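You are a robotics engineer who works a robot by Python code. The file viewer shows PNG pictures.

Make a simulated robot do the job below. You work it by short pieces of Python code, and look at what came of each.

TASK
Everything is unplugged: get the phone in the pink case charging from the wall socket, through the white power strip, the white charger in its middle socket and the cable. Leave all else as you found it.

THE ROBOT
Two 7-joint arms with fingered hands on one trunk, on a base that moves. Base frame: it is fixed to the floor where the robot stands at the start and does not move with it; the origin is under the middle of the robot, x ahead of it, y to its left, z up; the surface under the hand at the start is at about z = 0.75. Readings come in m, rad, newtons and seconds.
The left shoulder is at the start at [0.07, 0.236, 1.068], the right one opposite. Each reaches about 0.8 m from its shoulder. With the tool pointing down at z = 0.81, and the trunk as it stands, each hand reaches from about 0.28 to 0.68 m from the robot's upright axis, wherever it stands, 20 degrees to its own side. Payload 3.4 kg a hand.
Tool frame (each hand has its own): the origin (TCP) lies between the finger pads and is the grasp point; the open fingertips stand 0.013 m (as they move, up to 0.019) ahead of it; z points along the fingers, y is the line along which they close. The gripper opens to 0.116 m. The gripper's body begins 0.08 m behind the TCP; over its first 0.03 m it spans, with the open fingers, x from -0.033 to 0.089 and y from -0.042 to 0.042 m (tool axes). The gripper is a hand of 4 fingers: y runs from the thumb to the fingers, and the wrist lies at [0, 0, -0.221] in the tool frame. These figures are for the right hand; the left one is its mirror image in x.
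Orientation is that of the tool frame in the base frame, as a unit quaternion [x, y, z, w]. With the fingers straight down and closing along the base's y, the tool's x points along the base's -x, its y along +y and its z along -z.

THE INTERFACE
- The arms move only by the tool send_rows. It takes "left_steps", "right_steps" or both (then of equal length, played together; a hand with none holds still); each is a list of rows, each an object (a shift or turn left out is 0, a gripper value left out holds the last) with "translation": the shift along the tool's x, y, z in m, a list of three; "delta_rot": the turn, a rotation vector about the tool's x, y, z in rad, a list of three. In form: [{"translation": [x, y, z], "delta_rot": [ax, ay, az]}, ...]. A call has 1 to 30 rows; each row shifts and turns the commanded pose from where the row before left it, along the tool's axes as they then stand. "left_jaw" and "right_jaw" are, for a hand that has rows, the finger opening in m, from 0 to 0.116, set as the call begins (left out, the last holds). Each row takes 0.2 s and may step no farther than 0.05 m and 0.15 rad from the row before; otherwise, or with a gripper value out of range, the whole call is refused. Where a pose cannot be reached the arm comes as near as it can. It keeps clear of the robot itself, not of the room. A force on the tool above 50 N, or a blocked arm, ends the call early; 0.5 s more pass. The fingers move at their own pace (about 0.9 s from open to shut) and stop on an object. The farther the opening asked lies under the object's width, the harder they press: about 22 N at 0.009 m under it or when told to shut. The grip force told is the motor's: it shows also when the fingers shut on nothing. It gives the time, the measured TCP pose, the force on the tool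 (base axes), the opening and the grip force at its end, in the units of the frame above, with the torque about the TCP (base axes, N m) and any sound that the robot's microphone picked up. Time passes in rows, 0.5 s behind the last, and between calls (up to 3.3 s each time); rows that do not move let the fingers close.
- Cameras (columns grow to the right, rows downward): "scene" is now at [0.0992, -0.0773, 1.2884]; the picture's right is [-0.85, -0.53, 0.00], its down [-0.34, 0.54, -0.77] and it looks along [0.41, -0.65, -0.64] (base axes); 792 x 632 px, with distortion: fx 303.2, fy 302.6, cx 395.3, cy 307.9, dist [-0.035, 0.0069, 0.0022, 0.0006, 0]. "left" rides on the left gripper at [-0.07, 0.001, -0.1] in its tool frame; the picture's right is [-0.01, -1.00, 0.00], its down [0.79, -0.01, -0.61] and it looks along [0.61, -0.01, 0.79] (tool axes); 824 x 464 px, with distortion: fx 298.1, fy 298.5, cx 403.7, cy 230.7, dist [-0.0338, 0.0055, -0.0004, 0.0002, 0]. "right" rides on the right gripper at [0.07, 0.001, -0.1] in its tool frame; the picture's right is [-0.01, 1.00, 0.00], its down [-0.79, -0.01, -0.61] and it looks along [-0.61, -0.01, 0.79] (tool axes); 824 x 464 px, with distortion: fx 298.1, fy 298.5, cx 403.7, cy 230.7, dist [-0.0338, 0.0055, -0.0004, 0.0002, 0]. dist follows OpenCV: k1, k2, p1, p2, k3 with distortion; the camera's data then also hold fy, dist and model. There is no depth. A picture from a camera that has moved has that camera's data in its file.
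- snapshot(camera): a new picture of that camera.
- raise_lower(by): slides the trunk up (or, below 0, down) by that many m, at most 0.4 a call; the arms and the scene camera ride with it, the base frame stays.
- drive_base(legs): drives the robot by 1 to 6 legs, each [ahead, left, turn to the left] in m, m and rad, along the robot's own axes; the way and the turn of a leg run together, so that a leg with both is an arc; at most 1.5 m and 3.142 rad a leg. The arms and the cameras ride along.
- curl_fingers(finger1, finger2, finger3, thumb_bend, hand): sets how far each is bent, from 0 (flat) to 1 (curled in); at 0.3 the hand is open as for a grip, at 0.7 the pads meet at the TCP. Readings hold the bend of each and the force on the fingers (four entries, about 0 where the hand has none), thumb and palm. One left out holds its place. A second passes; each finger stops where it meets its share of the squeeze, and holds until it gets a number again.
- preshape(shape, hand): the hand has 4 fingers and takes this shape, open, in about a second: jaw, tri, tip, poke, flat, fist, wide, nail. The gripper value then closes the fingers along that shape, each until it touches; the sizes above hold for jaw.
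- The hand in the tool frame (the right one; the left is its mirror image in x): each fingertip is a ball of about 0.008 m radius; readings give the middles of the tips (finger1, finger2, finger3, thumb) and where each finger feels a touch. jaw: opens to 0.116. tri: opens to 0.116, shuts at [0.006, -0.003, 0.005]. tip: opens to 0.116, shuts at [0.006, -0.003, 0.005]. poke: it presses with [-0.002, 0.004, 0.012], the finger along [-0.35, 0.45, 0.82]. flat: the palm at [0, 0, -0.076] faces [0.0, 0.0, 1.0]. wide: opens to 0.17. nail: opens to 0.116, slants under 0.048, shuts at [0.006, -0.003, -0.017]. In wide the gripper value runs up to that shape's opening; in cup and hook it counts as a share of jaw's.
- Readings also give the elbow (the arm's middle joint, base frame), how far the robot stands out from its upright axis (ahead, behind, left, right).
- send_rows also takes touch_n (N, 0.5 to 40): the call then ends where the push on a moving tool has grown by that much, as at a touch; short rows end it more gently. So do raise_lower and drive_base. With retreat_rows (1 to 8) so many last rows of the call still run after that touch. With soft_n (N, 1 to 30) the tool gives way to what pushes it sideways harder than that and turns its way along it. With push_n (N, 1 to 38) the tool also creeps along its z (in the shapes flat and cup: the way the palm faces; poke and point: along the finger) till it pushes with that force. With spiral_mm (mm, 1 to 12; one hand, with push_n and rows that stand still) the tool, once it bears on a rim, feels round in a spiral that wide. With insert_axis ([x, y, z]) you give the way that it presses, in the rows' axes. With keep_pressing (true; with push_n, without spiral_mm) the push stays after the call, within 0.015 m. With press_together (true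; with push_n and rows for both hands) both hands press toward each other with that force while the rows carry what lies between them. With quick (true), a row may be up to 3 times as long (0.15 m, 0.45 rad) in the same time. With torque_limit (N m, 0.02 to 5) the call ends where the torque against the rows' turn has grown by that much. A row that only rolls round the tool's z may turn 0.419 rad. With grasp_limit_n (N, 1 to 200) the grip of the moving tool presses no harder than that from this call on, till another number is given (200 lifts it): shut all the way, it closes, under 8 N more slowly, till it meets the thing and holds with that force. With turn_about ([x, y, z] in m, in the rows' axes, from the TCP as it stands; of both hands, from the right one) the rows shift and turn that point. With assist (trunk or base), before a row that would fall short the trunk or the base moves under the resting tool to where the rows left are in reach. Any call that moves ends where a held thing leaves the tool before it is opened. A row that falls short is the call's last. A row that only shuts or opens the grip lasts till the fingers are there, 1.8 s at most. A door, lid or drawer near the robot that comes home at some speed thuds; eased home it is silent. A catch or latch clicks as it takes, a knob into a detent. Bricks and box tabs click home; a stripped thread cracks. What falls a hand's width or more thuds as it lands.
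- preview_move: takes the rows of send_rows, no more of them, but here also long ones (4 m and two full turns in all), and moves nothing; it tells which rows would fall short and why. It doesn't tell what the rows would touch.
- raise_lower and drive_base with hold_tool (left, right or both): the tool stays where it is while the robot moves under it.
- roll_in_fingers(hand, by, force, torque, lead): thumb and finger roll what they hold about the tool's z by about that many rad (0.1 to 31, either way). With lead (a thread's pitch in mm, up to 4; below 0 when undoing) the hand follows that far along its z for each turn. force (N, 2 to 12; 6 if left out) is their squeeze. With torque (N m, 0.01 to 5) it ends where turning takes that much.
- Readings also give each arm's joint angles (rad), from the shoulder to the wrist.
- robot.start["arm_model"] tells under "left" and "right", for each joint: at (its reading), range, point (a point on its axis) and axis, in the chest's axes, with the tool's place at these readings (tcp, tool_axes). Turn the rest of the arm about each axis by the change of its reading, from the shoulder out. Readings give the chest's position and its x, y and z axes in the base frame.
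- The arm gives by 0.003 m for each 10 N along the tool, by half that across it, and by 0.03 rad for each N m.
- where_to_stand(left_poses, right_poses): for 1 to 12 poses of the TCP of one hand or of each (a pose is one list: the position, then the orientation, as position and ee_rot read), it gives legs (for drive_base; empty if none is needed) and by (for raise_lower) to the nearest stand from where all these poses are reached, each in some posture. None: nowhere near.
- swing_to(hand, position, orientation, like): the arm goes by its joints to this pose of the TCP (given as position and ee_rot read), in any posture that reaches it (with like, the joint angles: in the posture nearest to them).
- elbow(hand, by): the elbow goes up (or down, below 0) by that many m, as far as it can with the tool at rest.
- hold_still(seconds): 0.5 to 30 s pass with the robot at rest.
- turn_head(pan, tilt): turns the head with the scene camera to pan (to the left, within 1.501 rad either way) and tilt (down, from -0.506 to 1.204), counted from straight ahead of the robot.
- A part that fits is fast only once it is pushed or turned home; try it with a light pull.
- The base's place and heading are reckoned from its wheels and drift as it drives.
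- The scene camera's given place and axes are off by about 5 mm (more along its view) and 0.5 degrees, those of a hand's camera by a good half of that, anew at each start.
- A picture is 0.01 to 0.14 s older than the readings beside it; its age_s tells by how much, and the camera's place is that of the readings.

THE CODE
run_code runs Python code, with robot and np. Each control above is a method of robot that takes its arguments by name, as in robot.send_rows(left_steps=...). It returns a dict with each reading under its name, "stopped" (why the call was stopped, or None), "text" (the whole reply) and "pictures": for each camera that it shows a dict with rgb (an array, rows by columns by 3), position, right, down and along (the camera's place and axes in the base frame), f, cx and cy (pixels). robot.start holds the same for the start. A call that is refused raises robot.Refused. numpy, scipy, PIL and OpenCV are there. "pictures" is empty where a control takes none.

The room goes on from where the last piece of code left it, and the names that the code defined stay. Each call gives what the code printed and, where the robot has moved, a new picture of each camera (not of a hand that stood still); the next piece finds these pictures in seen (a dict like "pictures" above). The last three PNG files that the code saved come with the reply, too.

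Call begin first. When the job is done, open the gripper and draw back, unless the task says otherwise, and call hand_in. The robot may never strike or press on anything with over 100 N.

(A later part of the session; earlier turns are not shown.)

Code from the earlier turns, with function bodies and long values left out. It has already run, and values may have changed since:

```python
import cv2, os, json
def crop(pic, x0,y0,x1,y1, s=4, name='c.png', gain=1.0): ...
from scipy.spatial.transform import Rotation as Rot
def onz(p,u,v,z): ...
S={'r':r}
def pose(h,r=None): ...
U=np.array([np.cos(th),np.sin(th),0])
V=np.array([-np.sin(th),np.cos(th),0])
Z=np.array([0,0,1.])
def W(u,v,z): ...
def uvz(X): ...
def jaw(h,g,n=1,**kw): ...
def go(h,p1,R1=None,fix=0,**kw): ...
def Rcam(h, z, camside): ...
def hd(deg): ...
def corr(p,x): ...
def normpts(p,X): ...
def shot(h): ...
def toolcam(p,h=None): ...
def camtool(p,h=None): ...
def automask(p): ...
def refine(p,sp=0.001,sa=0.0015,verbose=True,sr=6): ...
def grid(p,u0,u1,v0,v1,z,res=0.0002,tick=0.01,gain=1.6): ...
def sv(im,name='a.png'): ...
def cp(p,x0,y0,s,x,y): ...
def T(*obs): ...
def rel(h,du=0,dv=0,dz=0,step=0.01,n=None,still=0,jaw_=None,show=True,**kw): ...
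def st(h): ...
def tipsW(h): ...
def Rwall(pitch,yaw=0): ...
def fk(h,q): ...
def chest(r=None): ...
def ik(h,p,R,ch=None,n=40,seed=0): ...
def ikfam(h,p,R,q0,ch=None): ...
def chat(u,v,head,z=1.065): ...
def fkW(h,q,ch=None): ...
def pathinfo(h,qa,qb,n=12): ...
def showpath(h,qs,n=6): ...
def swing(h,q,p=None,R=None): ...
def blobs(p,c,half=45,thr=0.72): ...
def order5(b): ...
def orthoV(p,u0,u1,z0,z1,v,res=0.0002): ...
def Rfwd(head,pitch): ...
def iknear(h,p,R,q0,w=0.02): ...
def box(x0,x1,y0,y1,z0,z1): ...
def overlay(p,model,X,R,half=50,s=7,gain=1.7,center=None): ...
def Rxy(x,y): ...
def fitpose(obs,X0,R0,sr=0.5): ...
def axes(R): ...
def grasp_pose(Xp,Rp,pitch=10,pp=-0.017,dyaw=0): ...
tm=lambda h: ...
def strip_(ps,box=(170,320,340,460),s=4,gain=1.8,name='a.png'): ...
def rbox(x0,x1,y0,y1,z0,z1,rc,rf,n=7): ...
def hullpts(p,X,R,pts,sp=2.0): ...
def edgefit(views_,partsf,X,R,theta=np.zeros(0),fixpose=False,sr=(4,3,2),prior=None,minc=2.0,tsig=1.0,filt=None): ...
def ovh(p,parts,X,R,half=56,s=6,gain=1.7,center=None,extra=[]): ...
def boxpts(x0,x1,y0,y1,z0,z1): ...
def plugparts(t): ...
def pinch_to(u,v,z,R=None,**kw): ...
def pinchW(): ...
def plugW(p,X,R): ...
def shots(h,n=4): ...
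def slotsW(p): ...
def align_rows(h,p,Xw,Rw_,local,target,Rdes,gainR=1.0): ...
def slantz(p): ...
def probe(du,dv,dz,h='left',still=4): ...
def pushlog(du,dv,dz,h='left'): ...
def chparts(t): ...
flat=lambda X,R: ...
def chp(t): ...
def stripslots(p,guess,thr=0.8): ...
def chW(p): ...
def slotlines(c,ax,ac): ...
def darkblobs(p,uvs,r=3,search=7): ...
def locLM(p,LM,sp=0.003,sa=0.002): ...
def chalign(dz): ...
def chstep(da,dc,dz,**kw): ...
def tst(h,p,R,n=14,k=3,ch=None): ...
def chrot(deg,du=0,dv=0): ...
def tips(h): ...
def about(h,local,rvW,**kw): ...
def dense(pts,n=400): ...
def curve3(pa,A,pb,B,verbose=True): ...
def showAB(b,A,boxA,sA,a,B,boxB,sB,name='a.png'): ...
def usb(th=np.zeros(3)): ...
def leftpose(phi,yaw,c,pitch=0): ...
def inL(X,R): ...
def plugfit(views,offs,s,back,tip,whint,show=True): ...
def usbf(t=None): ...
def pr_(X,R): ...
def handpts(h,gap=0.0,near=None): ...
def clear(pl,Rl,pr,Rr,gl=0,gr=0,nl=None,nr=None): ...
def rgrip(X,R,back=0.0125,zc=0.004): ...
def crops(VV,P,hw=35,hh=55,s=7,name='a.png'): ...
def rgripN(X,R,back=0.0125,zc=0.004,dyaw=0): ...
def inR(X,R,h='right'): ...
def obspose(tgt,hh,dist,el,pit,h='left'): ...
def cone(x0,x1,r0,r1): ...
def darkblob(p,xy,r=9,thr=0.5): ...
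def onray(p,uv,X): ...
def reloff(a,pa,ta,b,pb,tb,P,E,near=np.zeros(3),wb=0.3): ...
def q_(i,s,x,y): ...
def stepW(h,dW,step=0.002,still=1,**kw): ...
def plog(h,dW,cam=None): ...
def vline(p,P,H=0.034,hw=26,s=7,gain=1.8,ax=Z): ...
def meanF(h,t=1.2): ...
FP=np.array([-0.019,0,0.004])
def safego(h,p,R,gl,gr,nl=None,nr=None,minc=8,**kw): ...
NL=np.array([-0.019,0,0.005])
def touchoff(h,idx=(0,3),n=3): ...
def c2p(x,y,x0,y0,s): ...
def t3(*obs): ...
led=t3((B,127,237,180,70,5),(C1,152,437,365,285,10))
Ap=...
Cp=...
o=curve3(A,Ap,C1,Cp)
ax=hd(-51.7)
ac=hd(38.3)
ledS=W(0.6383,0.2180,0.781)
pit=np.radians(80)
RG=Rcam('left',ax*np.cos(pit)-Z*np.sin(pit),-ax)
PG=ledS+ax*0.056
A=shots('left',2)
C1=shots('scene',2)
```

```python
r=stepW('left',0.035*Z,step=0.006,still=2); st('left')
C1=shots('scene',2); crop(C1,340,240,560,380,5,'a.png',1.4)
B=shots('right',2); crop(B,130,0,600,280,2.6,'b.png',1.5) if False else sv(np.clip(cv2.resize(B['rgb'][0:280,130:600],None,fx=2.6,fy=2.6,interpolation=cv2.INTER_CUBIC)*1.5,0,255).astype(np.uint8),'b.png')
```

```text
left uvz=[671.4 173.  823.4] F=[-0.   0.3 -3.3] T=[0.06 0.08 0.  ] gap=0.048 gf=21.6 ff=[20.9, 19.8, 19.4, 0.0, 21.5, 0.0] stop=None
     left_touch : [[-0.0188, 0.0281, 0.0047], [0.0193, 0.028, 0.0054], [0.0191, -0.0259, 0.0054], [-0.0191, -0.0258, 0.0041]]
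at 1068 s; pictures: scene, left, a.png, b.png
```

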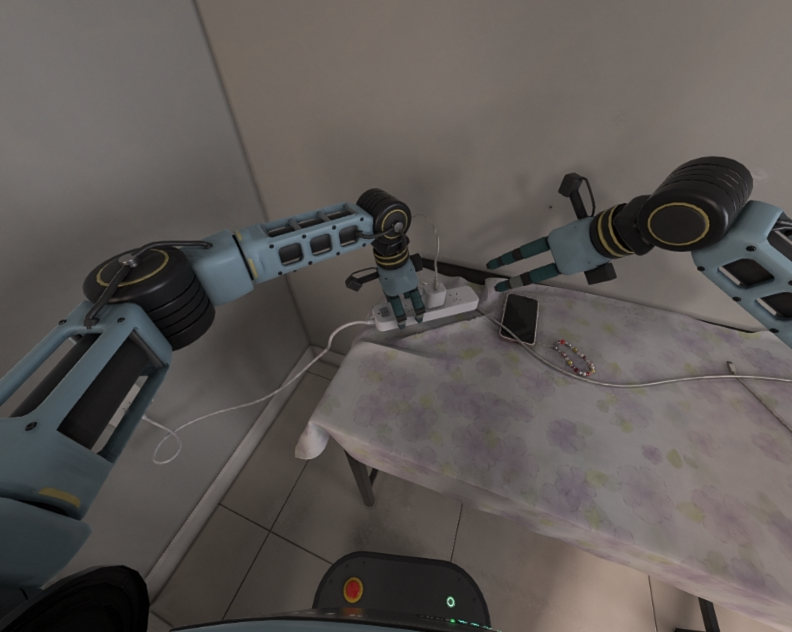

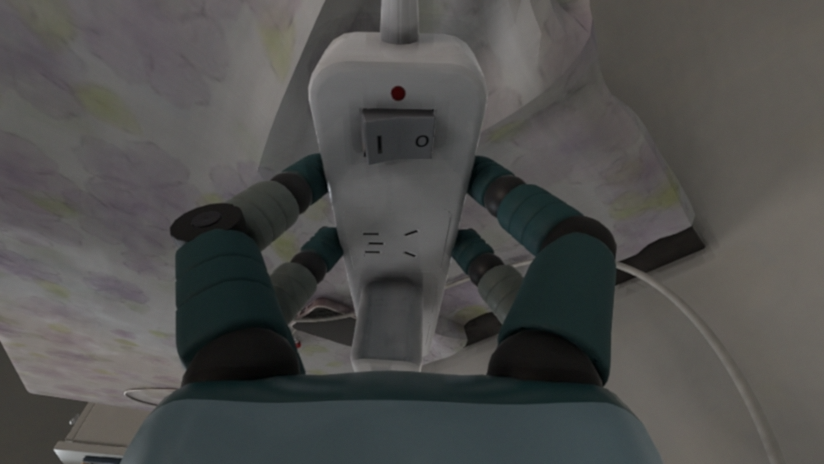

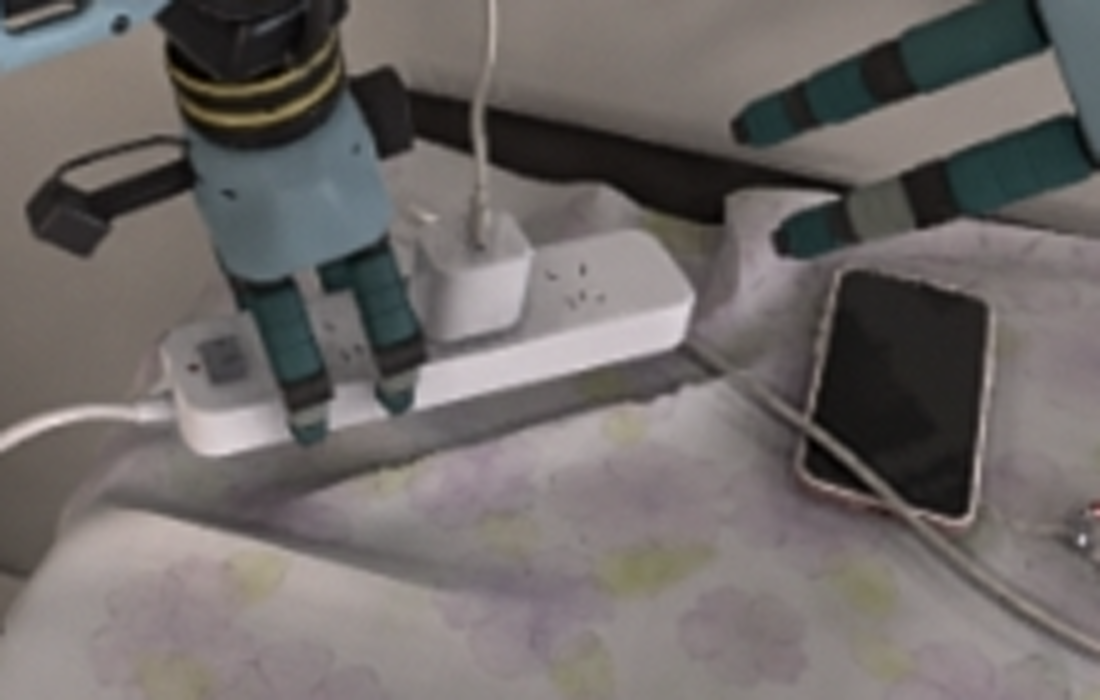

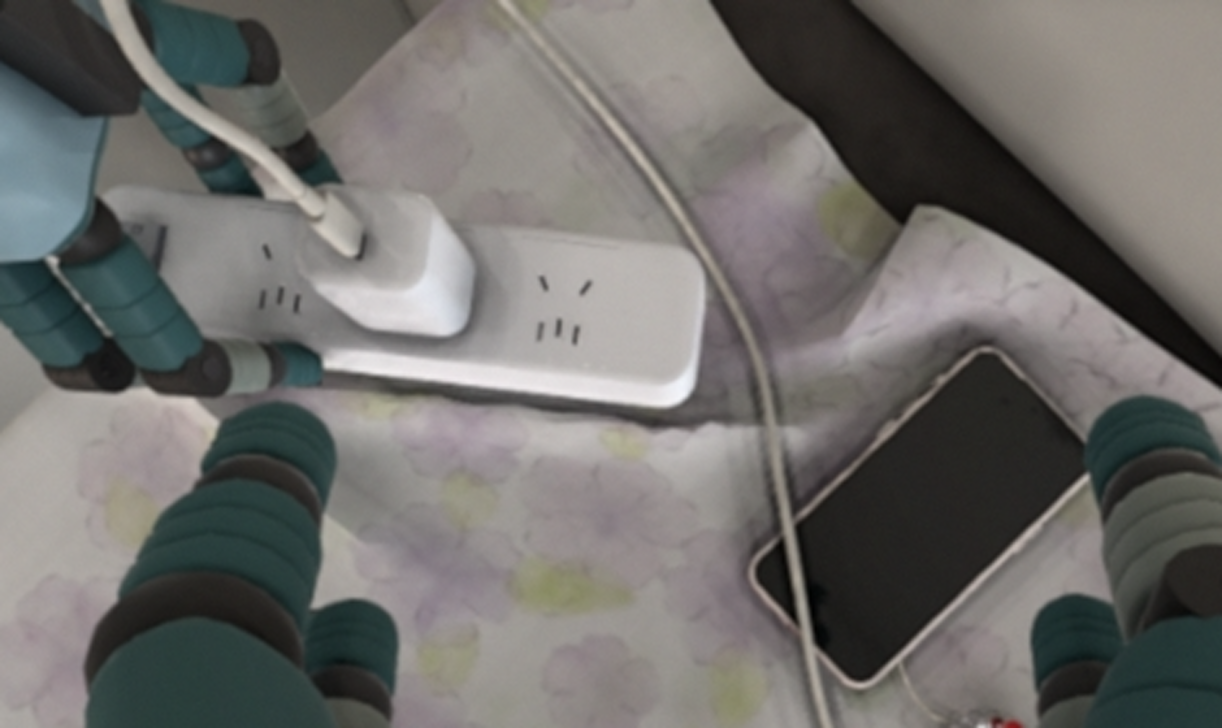

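```python
pl,Rl=pose('left')
R2=Rot.from_rotvec([0,0,np.radians(-20)])*RG
p2=W(0.530,0.142,0.823)
pm=(pl+p2)/2; Rm=Rot.from_rotvec([0,0,np.radians(-10)])*RG
r=go('left',pm,Rm,step=0.012); st('left')
r=go('left',p2,R2,step=0.012); st('left')
C1=shots('scene',2); crop(C1,290,220,620,450,4,'a.png',1.4)
```

```text
left at [0.5999 0.1581 0.823 ] err mm [-0.8  0.7 -0.2] ang [ 0.01   0.005 -0.005] F [-0.4, 0.1, -2.8] stop None
left uvz=[599.9 158.1 823. ] F=[-0.4 -0.  -2.8] T=[0.12 0.02 0.01] gap=0.048 gf=22.2 ff=[20.8, 19.8, 19.4, 0.0, 21.3, 0.1] stop=None
     left_touch : [[-0.0195, 0.0291, 0.0048], [0.0191, 0.0277, 0.0048], [0.0188, -0.026, 0.0049], [-0.0189, -0.0261, 0.0037]]
left at [0.53   0.1407 0.8236] err mm [ 0.  -1.3  0.6] ang [-0.008 -0.002  0.001] F [-0.5, -0.3, -3.2] stop None
left uvz=[530.  140.7 823.6] F=[-0.4 -0.4 -3.2] T=[ 0.09  0.01 -0.01] gap=0.048 gf=22.0 ff=[20.9, 19.7, 19.4, 0.0, 21.3, 0.1] stop=None
     left_touch : [[-0.0186, 0.0279, 0.0058], [0.0194, 0.0274, 0.0052], [0.0188, -0.0262, 0.0052], [-0.019, -0.0256, 0.0043]]
at 1072 s; pictures: scene, left, a.png
```

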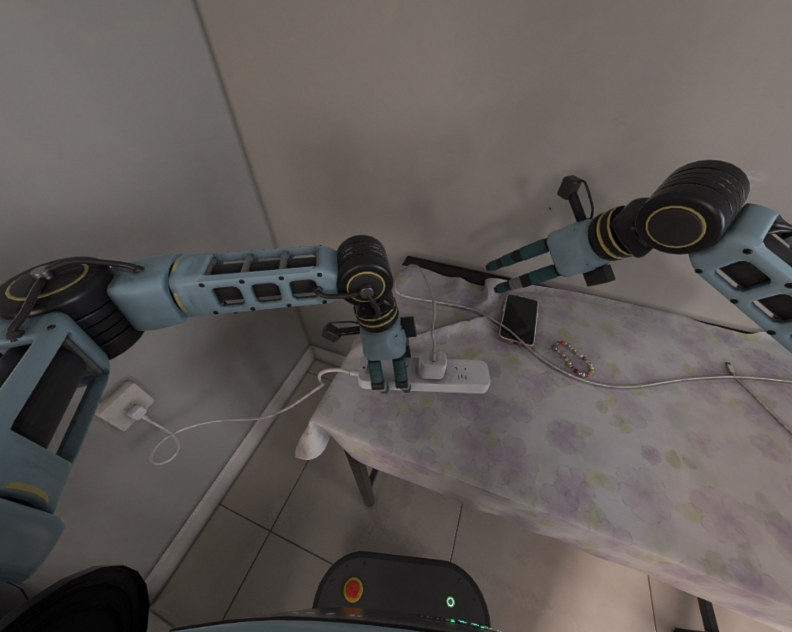

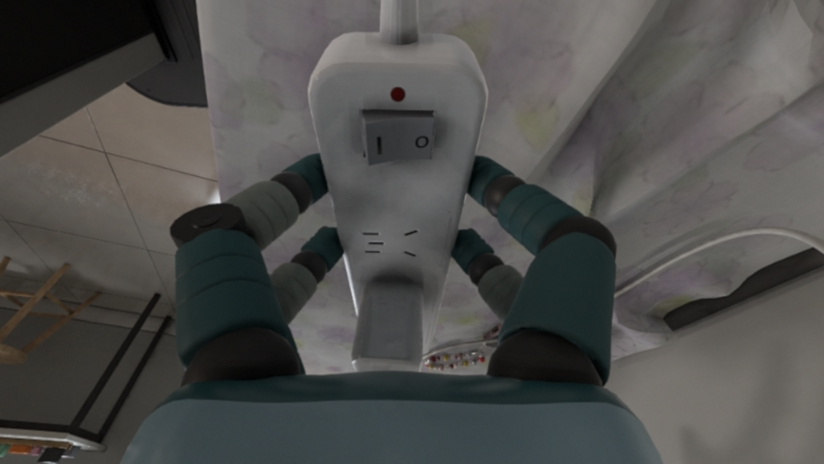

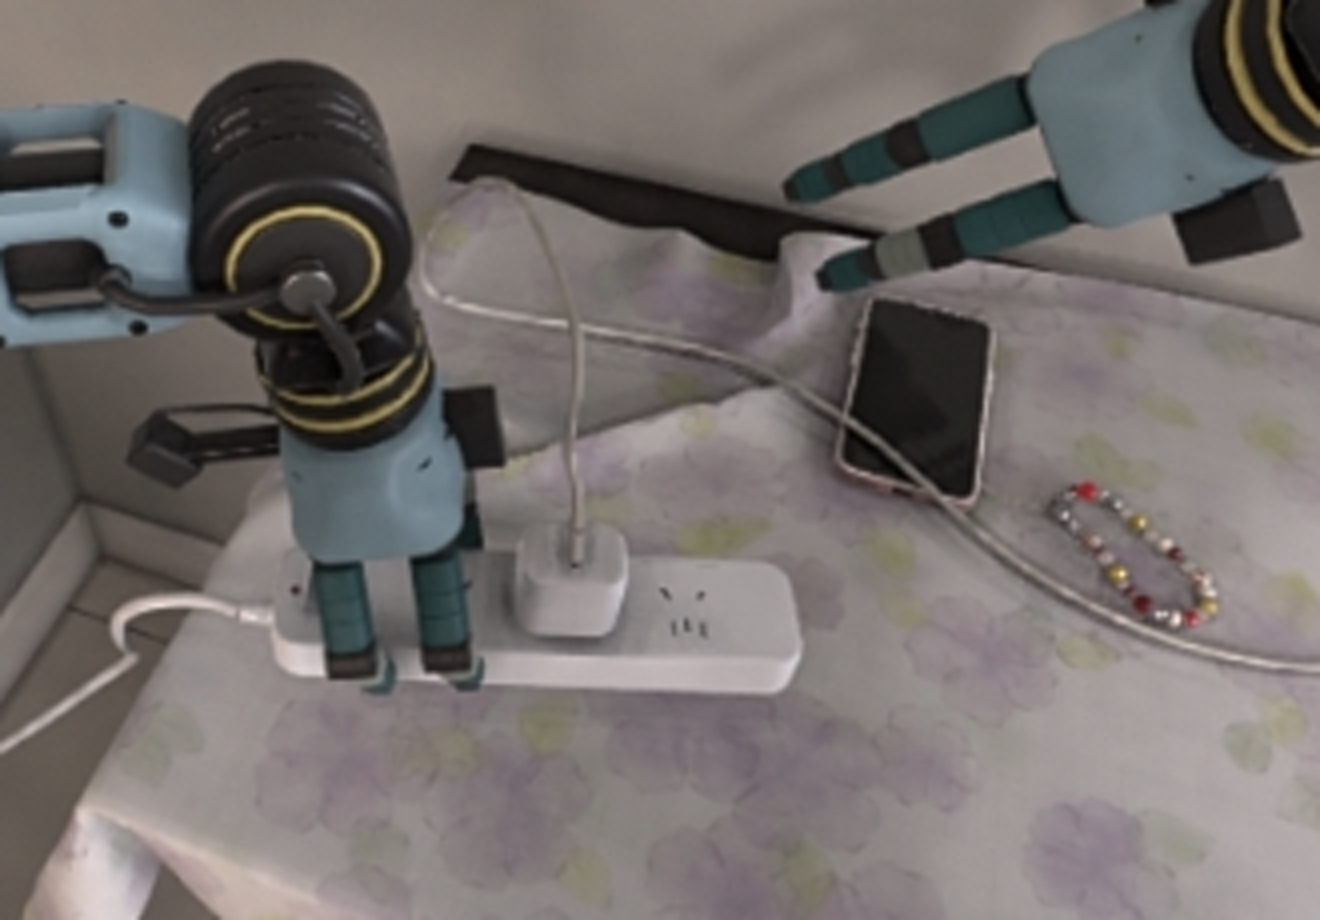

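```python
r=stepW('left',-0.038*Z,step=0.008,still=1); st('left')
for i in range(10):
    F=plog('left',-0.0015*Z); print(np.round(uvz(S['r']['left_torque']),2))
    if F[2]>-0.8: break
C1=shots('scene',2); crop(C1,290,220,620,450,4,'a.png',1.4)
```

```text
left uvz=[530.2 142.3 785. ] F=[-0.4 -0.3 -3.3] T=[ 0.09  0.01 -0.03] gap=0.048 gf=21.8 ff=[20.9, 19.7, 19.4, 0.1, 21.2, 0.0] stop=None
     left_touch : [[-0.0194, 0.0277, 0.0053], [0.0196, 0.0273, 0.0047], [0.0188, -0.0259, 0.0051], [-0.0192, -0.0262, 0.0039]]
[ 0.   0.  -1.5] F [ 0.3 -0.1 -3. ] p [531.5 143.2 782.2] [20.9, 19.8, 19.4, 0.0, 21.3, 0.0] None 
[0.11 0.06 0.  ]
[ 0.   0.  -1.5] F [ 0.   0.3 -3.6] p [531.1 141.5 782.6] [20.9, 19.7, 19.4, 0.0, 21.2, 0.0] None 
[0.05 0.05 0.  ]
[ 0.   0.  -1.5] F [ 0.1 -0.  -3.4] p [530.  142.1 780.4] [21.7, 19.3, 20.9, 0.1, 20.3, 0.0] None 
[ 0.1   0.04 -0.01]
[ 0.   0.  -1.5] F [ 0.1 -0.1 -3.6] p [530.2 142.1 779.1] [21.5, 19.7, 21.1, 0.0, 20.1, 0.1] None 
[0.04 0.02 0.02]
[ 0.   0.  -1.5] F [-0.1  0.3 -2.6] p [530.5 141.3 778.2] [21.3, 20.0, 21.4, 0.0, 19.9, 0.0] None 
[ 0.03 -0.    0.02]
[ 0.   0.  -1.5] F [-0.5  1.  -2.4] p [530.8 140.9 777.9] [20.9, 20.5, 21.4, 0.0, 19.9, 0.0] None 
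[-0.08 -0.03 -0.05]
[ 0.   0.  -1.5] F [-0.1  0.2 -1.1] p [531.9 141.9 777.2] [20.9, 20.6, 21.6, 0.0, 19.8, 0.1] None 
[-0.09 -0.1   0.01]
[ 0.   0.  -1.5] F [-0.9  1.5  1.3] p [531.8 141.6 777. ] [20.9, 20.6, 21.7, 0.0, 19.8, 0.1] None 
[-0.09 -0.14 -0.01]
at 1081 s; pictures: scene, left, a.png
```

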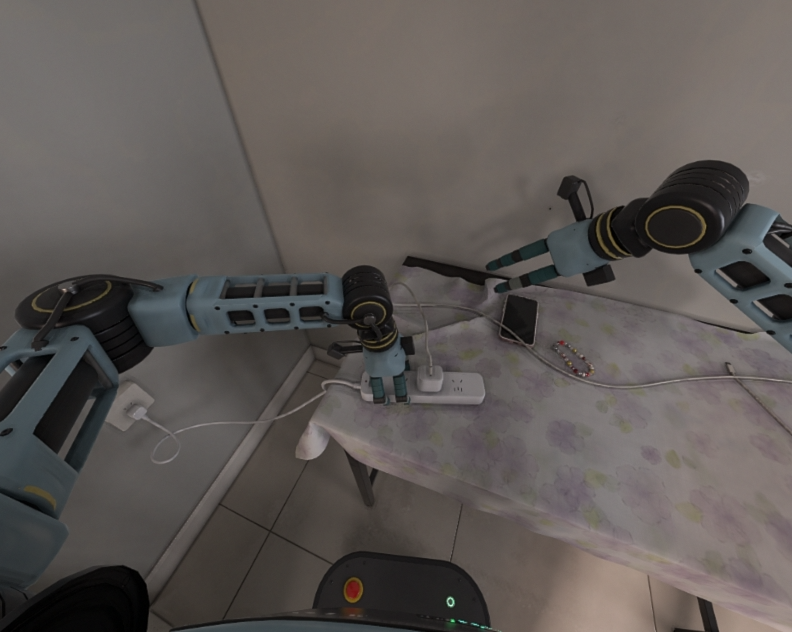

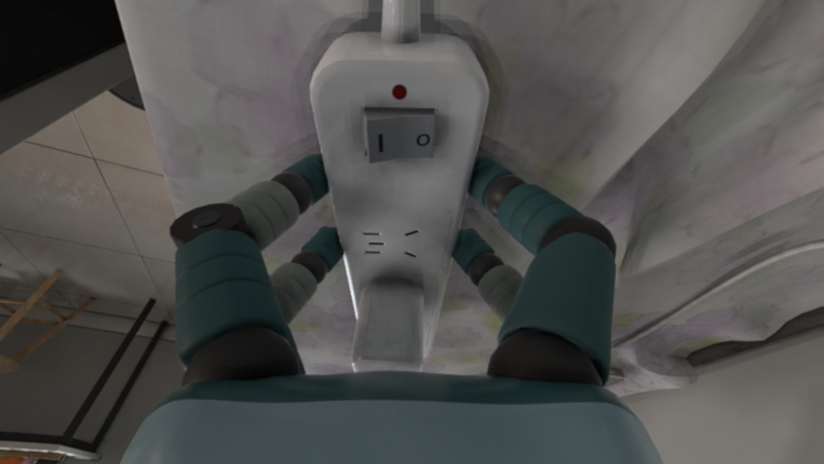

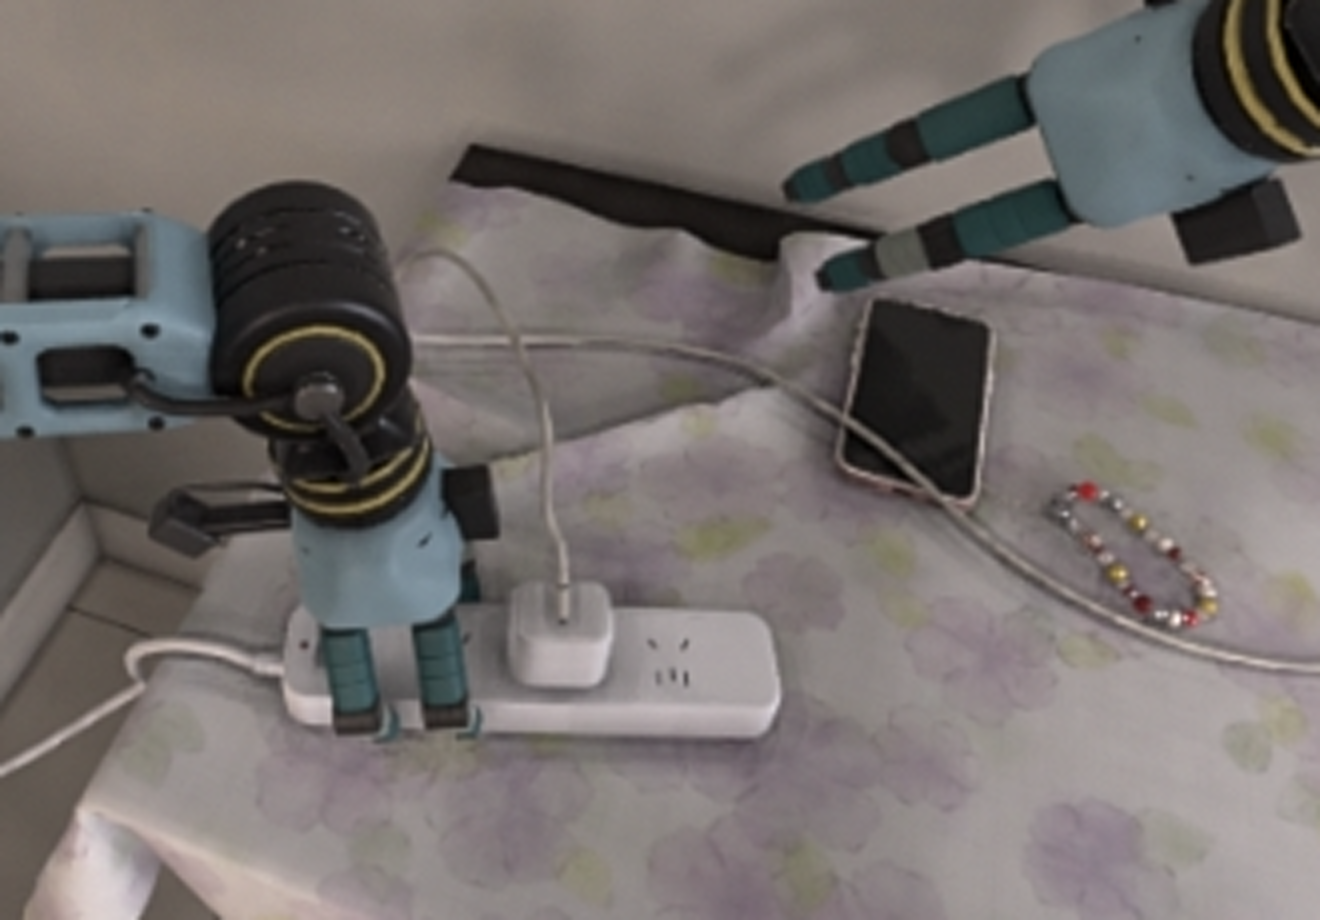

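```python
pl,Rl=pose('left')
yl=Rl.apply([0,1,0]); hS=np.degrees(np.arctan2(yl@V,yl@U)); print('y heading',hS)
ax=hd(-71.7); ac=hd(18.3)
c56=pl+Rl.apply([0,0.001,0.005])*np.array([1,1,0]); 
def SP(t,s,z): X=c56+ax*(t-0.056)+ac*s; X=X.copy(); X[2]=z; return X
RL2=Rcam('left',ax*np.cos(np.radians(38))-Z*np.sin(np.radians(38)),-Z)
PL2=SP(0.115,-0.009,0.849)-RL2.apply(NL); print(NL,uvz(PL2))
for pit in (50,60,70):
    for cs in (Z,-Z):
        R=Rcam('right',-ax*np.cos(np.radians(pit))-Z*np.sin(np.radians(pit)),cs); p=SP(0.182,0,0.776)
        print(pit,cs[2],clear(PL2,RL2,p,R,0.03,0.05),clear(pl,Rl,p,R,0.05,0.075)); tst('right',p,R,n=8,k=2)
tst('left',PL2,RL2,n=8,k=2)
```

```text
y heading -161.8470289815604
[-0.019  0.     0.005] [0.5435 0.0742 0.8671]
50 1.0 (35, [19.0, -23.0, 5.0], [74.0, 0.0, -108.0]) (73, [19.0, -33.0, 5.0], [19.0, 46.0, 5.0])
    [(0.48, [0.9, 0.9, -1.1, 1.9, -1.4, 1.1, -2.5], [0.45, -0.37, 0.96]), (0.48, [0.5, 0.7, -0.6, 1.9, -1.7, 1.4, -2.5], [0.41, -0.33, 0.88])]
50 -1.0 (61, [-19.0, 23.0, 5.0], [-19.0, 45.0, -19.0]) (73, [19.0, -33.0, 5.0], [-19.0, -46.0, 5.0])
    [(0.66, [0.6, 0.8, -0.7, 1.9, -1.6, 1.3, 0.6], [0.42, -0.35, 0.9]), (0.0, [-1.2, 2.4, 0.6, 1.9, -0.4, 0.5, 0.1], [0.5, -0.32, 1.13])]
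60 1.0 (17, [19.0, -23.0, 5.0], [74.0, 0.0, -108.0]) (71, [19.0, -33.0, 5.0], [19.0, 46.0, 5.0])
    [(0.63, [1.0, 0.9, -1.2, 1.9, -1.6, 1.2, -2.3], [0.46, -0.35, 0.97]), (0.63, [1.4, 0.9, -1.7, 1.9, -1.3, 0.9, -2.4], [0.48, -0.35, 1.04])]
60 -1.0 (47, [19.0, 23.0, 5.0], [-33.0, 42.0, -76.0]) (71, [19.0, -33.0, 5.0], [-19.0, -46.0, 5.0])
    [(0.55, [0.7, 0.7, -0.8, 1.9, -1.8, 1.5, 0.8], [0.44, -0.33, 0.91]), (0.0, [2.1, 0.6, -2.6, 1.9, -0.6, 0.5, 0.3], [0.5, -0.29, 1.17])]
70 1.0 (1, [19.0, -23.0, 5.0], [74.0, 0.0, -108.0]) (60, [33.0, 0.0, -100.0], [74.0, 0.0, -108.0])
    [(0.62, [1.6, 0.8, -1.8, 1.9, -1.4, 1.0, -2.2], [0.5, -0.33, 1.06]), (0.62, [1.1, 0.8, -1.3, 1.9, -1.7, 1.3, -2.2], [0.48, -0.33, 0.98])]
70 -1.0 (34, [19.0, 23.0, 5.0], [-33.0, 42.0, -76.0]) (70, [19.0, -33.0, 5.0], [-19.0, -46.0, 5.0])
    [(0.41, [0.7, 0.7, -0.8, 1.9, -1.9, 1.6, 0.9], [0.45, -0.31, 0.91]), (0.0, [-1.2, 2.5, 0.8, 1.9, -1.1, 0.7, 0.8], [0.5, -0.29, 1.14])]
    [(0.51, [0.7, 0.6, -0.8, 2.0, -1.8, 1.2, 1.1], [0.27, 0.42, 0.9]), (0.51, [0.6, 0.5, -0.7, 2.0, -1.8, 1.3, 1.1], [0.26, 0.4, 0.88])]
at 1081 s; pictures: none, as the robot has not moved
```

```python
pit=np.radians(45); RR2=Rcam('right',-ax*np.cos(pit)-Z*np.sin(pit),Z); print(FP)
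PR2=SP(0.188,0,0.769)-RR2.apply(FP)
print(uvz(PR2),clear(PL2,RL2,PR2,RR2,0.03,0.05))
jaw('right',0.08,1)
r=safego('right',PR2+ax*0.04+0.12*Z,RR2,0.05,0.08)
r=safego('right',PR2+0.03*Z+ax*0.005,RR2,0.05,0.08,fix=1); st('right'); print(S['r']['right_joint angles'])
```

```text
[-0.019  0.     0.004]
[0.5692 0.0252 0.7853] (44, [19.0, -23.0, 5.0], [74.0, 0.0, -108.0])
clear (124, [33.0, -42.0, -100.0], [19.0, 48.0, 5.0])
right at [ 0.5816 -0.0122  0.9056] err mm [-0.2  0.6  0.3] ang [ 0.001 -0.005 -0.005] F [0.6, -0.1, 0.2] stop None
clear (77, [19.0, -51.0, -30.0], [19.0, 48.0, 5.0])
right at [0.5697 0.0209 0.8153] err mm [-1.   0.5  0. ] ang [ 0.005  0.005 -0.002] F [-0.3, -0.5, -0.3] stop None
right uvz=[569.7  20.9 815.3] F=[-0.2 -0.6 -0.3] T=[-0.01  0.04 -0.01] gap=0.0791 gf=0.0 ff=[0.0, 0.0, 0.1, 0.0, 0.0, 0.0] stop=None
[0.812, 0.953, -0.956, 1.894, 1.791, -1.154, 0.613]
at 1087 s; pictures: scene, right
```

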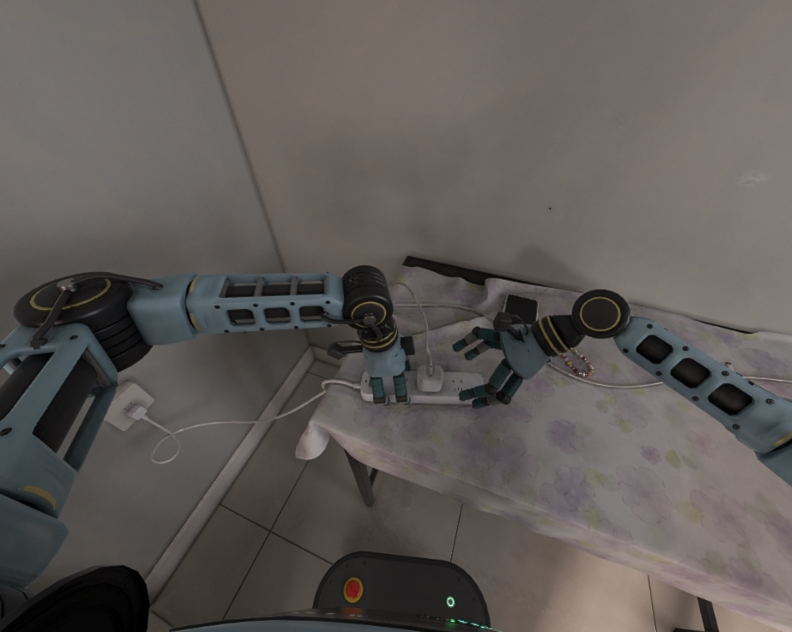

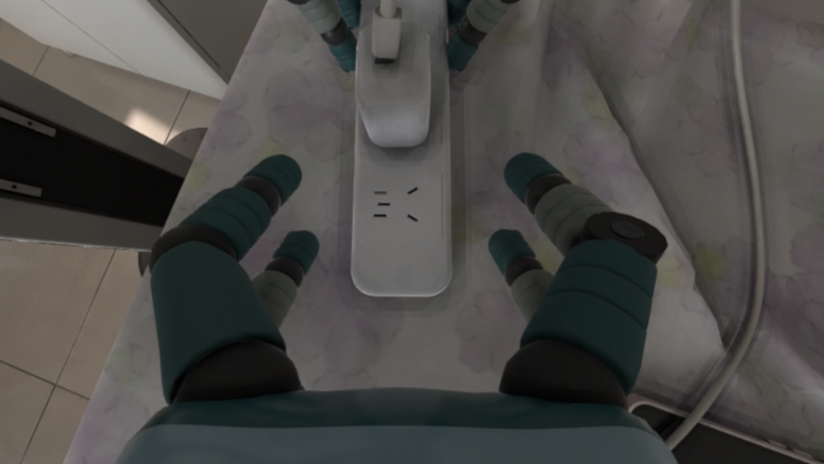

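```python
B=shots('right',2)
for nm,(x,y) in dict(end=(401,296),l=(352,260),r=(451,260),l2=(355,150),r2=(450,150)).items():
    X=onz(B,x,y,0.780); print(nm,round((X-c56)@ax*1000+56,1),round((X-c56)@ac*1000,1))
r=go('right',PR2,RR2,touch_n=3); st('right')
r=jaw('right',0.03,5,grasp_limit_n=200); st('right'); st('left'); tips('right')
r=jaw('left',0.08,4); st('left'); st('right')
```

```text
end 216.4 -1.2
l 197.7 -27.2
r 197.7 25.3
l2 136.4 -27.1
r2 136.7 26.1
right at [0.5681 0.0244 0.786 ] err mm [-1.  -0.7  0.7] ang [-0.003 -0.    -0.001] F [-0.5, -0.3, 0.4] stop None
right uvz=[568.1  24.4 786. ] F=[-0.4 -0.4  0.4] T=[ 0.01 -0.03  0.03] gap=0.0791 gf=0.3 ff=[0.0, 0.0, 0.1, 0.1, 0.0, 0.1] stop=None
right uvz=[568.6  24.9 785.7] F=[-0.3 -0.6  0.1] T=[-0.02  0.   -0.04] gap=0.0358 gf=14.8 ff=[0.0, 11.9, 12.5, 0.0, 0.0, 0.0] stop=None
     right_touch : [None, [-0.0188, 0.0256, 0.005], [-0.0189, -0.0282, 0.0049], None]
left uvz=[530.8 141.4 775.4] F=[-0.8  1.2  0.9] T=[-0.01 -0.05  0.01] gap=0.0482 gf=21.4 ff=[20.9, 21.2, 21.6, 0.0, 20.4, 0.1] stop=None
     left_touch : [[-0.0184, 0.0263, 0.0037], [0.0192, 0.0278, 0.0047], [0.0199, -0.0261, 0.0037], [-0.0188, -0.027, 0.0036]]
right jaw [0.69, 0.54, 0.52, 0.6] [[19.3, 11.8, 0.3], [-18.9, 30.9, 5.5], [-19.4, -33.3, 5.2], [17.7, -18.0, 2.1]] gf 14.8 [0.0, 11.9, 12.5, 0.0, 0.0, 0.0]
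left uvz=[530.4 141.7 775.9] F=[ 0.1 -0.   0.1] T=[-0.03 -0.02  0.01] gap=0.0802 gf=0.1 ff=[0.1, 0.1, 0.0, 0.1, 0.1, 0.0] stop=None
right uvz=[569.   24.7 784.7] F=[-0.5  0.1  0.1] T=[ 0.03 -0.01 -0.05] gap=0.036 gf=14.8 ff=[0.1, 13.6, 13.8, 0.0, 0.0, 0.0] stop=None
     right_touch : [None, [-0.019, 0.0257, 0.005], [-0.0188, -0.028, 0.004], None]
at 1095 s; pictures: scene, right, left
```

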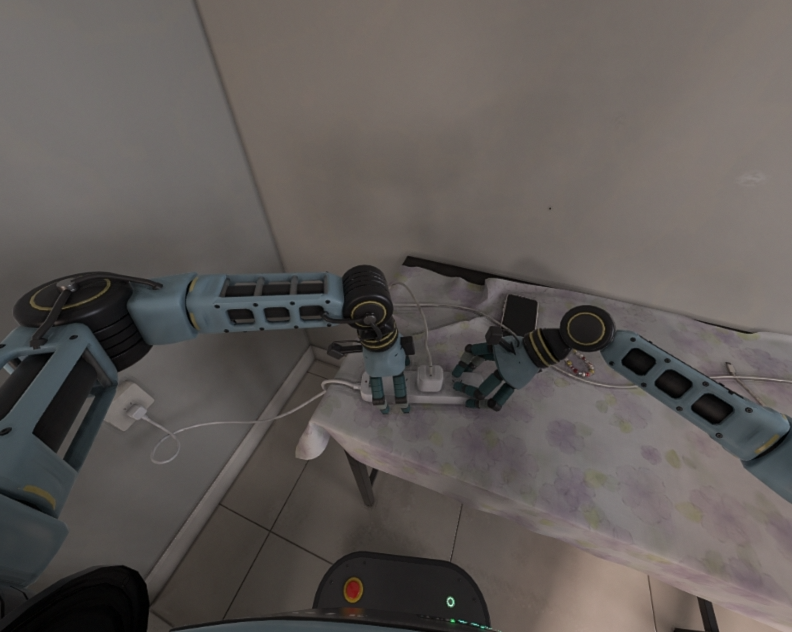

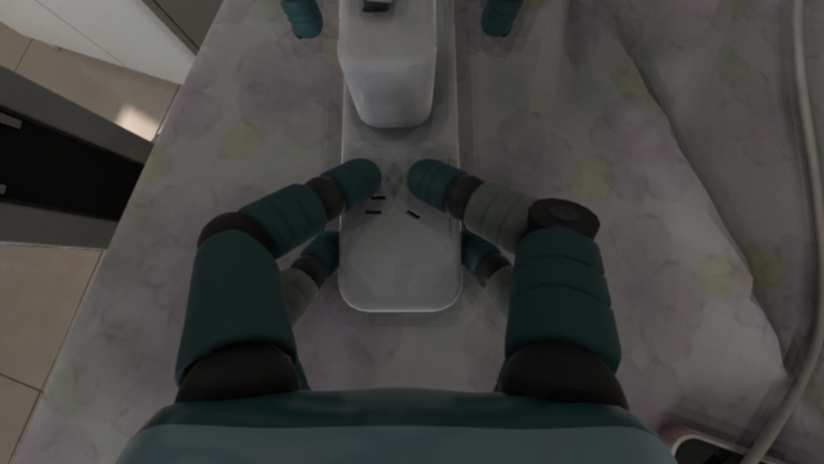

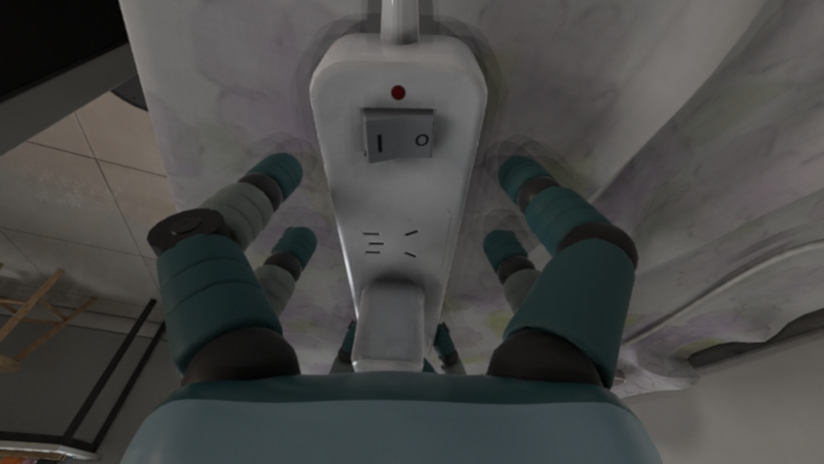

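```python
r=jaw('right',0.018,3); st('right')
pl,Rl=pose('left')
r=go('left',pl+0.05*Z-ax*0.01)
AX3=ax; AC3=ac
r=safego('left',PL2-ax*0.055+ac*0.002+0.002*Z,RL2,0.05,0.05,jaw=0.04,fix=1); st('left'); st('right')
A=shots('left',3); sv(np.clip(cv2.resize(A['rgb'],None,fx=1.5,fy=1.5,interpolation=cv2.INTER_CUBIC)*1.4,0,255).astype(np.uint8),'a.png')
```

```text
right uvz=[569.   24.6 784.7] F=[-0.3 -0.4 -0.2] T=[ 0.   -0.05  0.  ] gap=0.0324 gf=22.3 ff=[0.1, 19.7, 20.0, 0.0, 0.0, 0.0] stop=None
     right_touch : [None, [-0.0193, 0.0251, 0.0046], [-0.0185, -0.0293, 0.0039], None]
left at [0.5287 0.1527 0.8248] err mm [ 1.3  1.5 -1.1] ang [0. 0. 0.] F [1.0, 0.1, 0.1] stop None
clear (83, [19.0, -33.0, 5.0], [19.0, 33.0, 5.0])
left at [0.5282 0.1272 0.8686] err mm [ 0.1  0.1 -0.5] ang [-0.002 -0.001  0.003] F [0.1, 0.7, 0.3] stop None
left uvz=[528.2 127.2 868.6] F=[-0.1  0.7  0.3] T=[0.   0.   0.05] gap=0.0394 gf=0.0 ff=[0.1, 0.1, 0.0, 0.0, 0.1, 0.1] stop=None
right uvz=[569.   24.7 784.8] F=[ 0.1  0.2 -1.1] T=[ 0.01 -0.02  0.01] gap=0.0324 gf=22.9 ff=[0.0, 19.8, 19.8, 0.1, 0.0, 0.1] stop=None
     right_touch : [None, [-0.0191, 0.025, 0.0039], [-0.0189, -0.0297, 0.004], None]
at 1108 s; pictures: scene, right, left, a.png
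```

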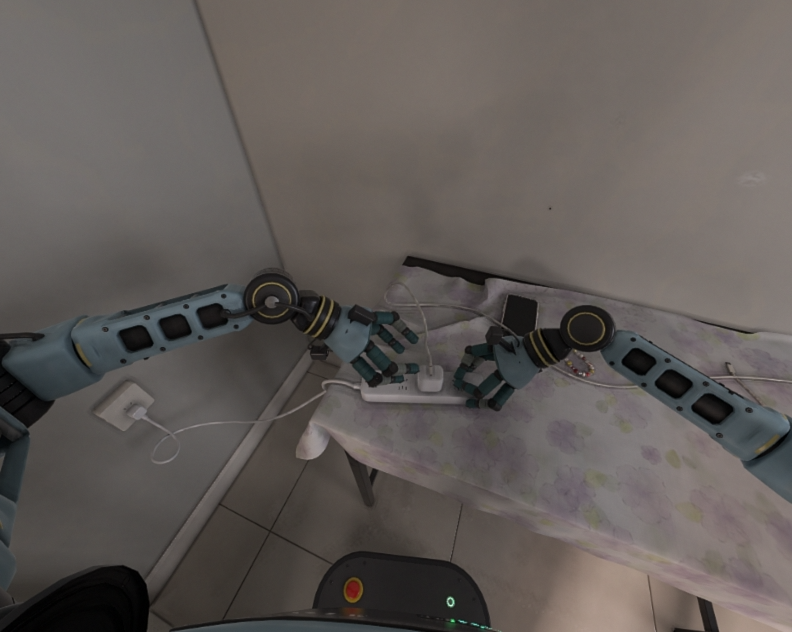

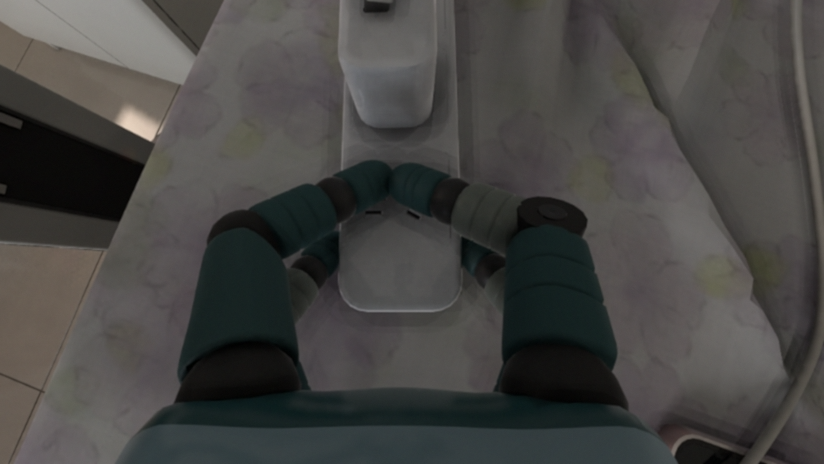

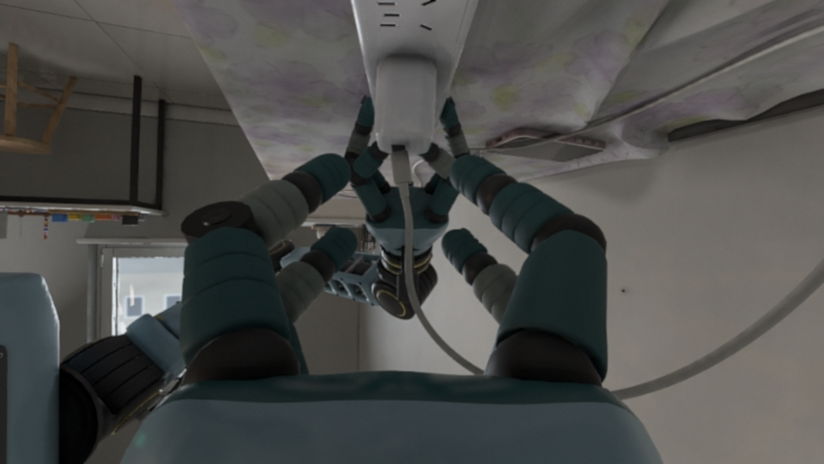

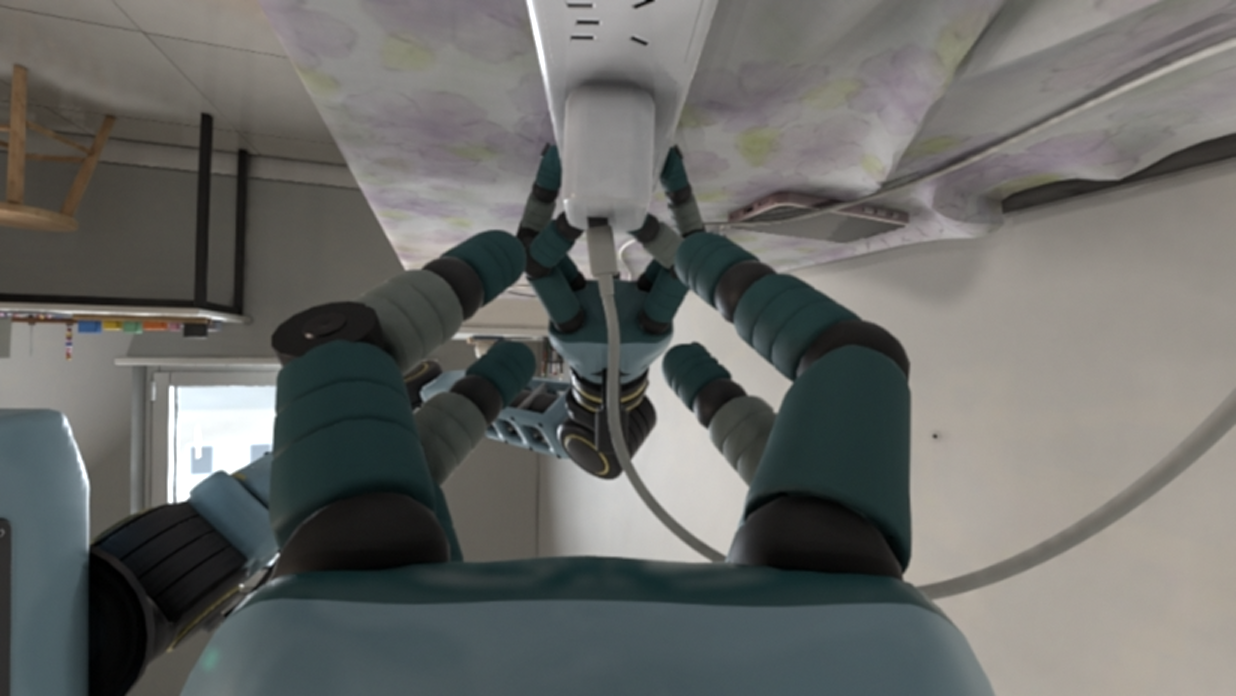

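```python
A0=A
r=go('left',pose('left')[0]+ax*0.03,RL2); A1=shots('left',3)
r=go('left',pose('left')[0]+ax*0.018,RL2); A2=shots('left',3); st('left')
strip_([A0,A1,A2],box=(80,210,365,440),s=6,gain=1.6)
B=shots('right',3); crop(B,330,0,450,60,8,'b.png',1.6)
```

```text
left at [0.5381 0.0986 0.8711] err mm [ 0.5 -0.1  2.5] ang [ 0.008 -0.001 -0.005] F [0.2, 0.7, -0.3] stop None
left at [0.5434 0.0809 0.8694] err mm [-0.4 -0.5 -1.7] ang [-0.002 -0.002 -0.   ] F [-0.4, 0.5, -0.2] stop None
left uvz=[543.4  80.9 869.4] F=[-0.5  0.4 -0.2] T=[-0.01 -0.   -0.05] gap=0.0394 gf=0.0 ff=[0.0, 0.0, 0.0, 0.0, 0.0, 0.1] stop=None
at 1116 s; pictures: scene, left, a.png, b.png
```

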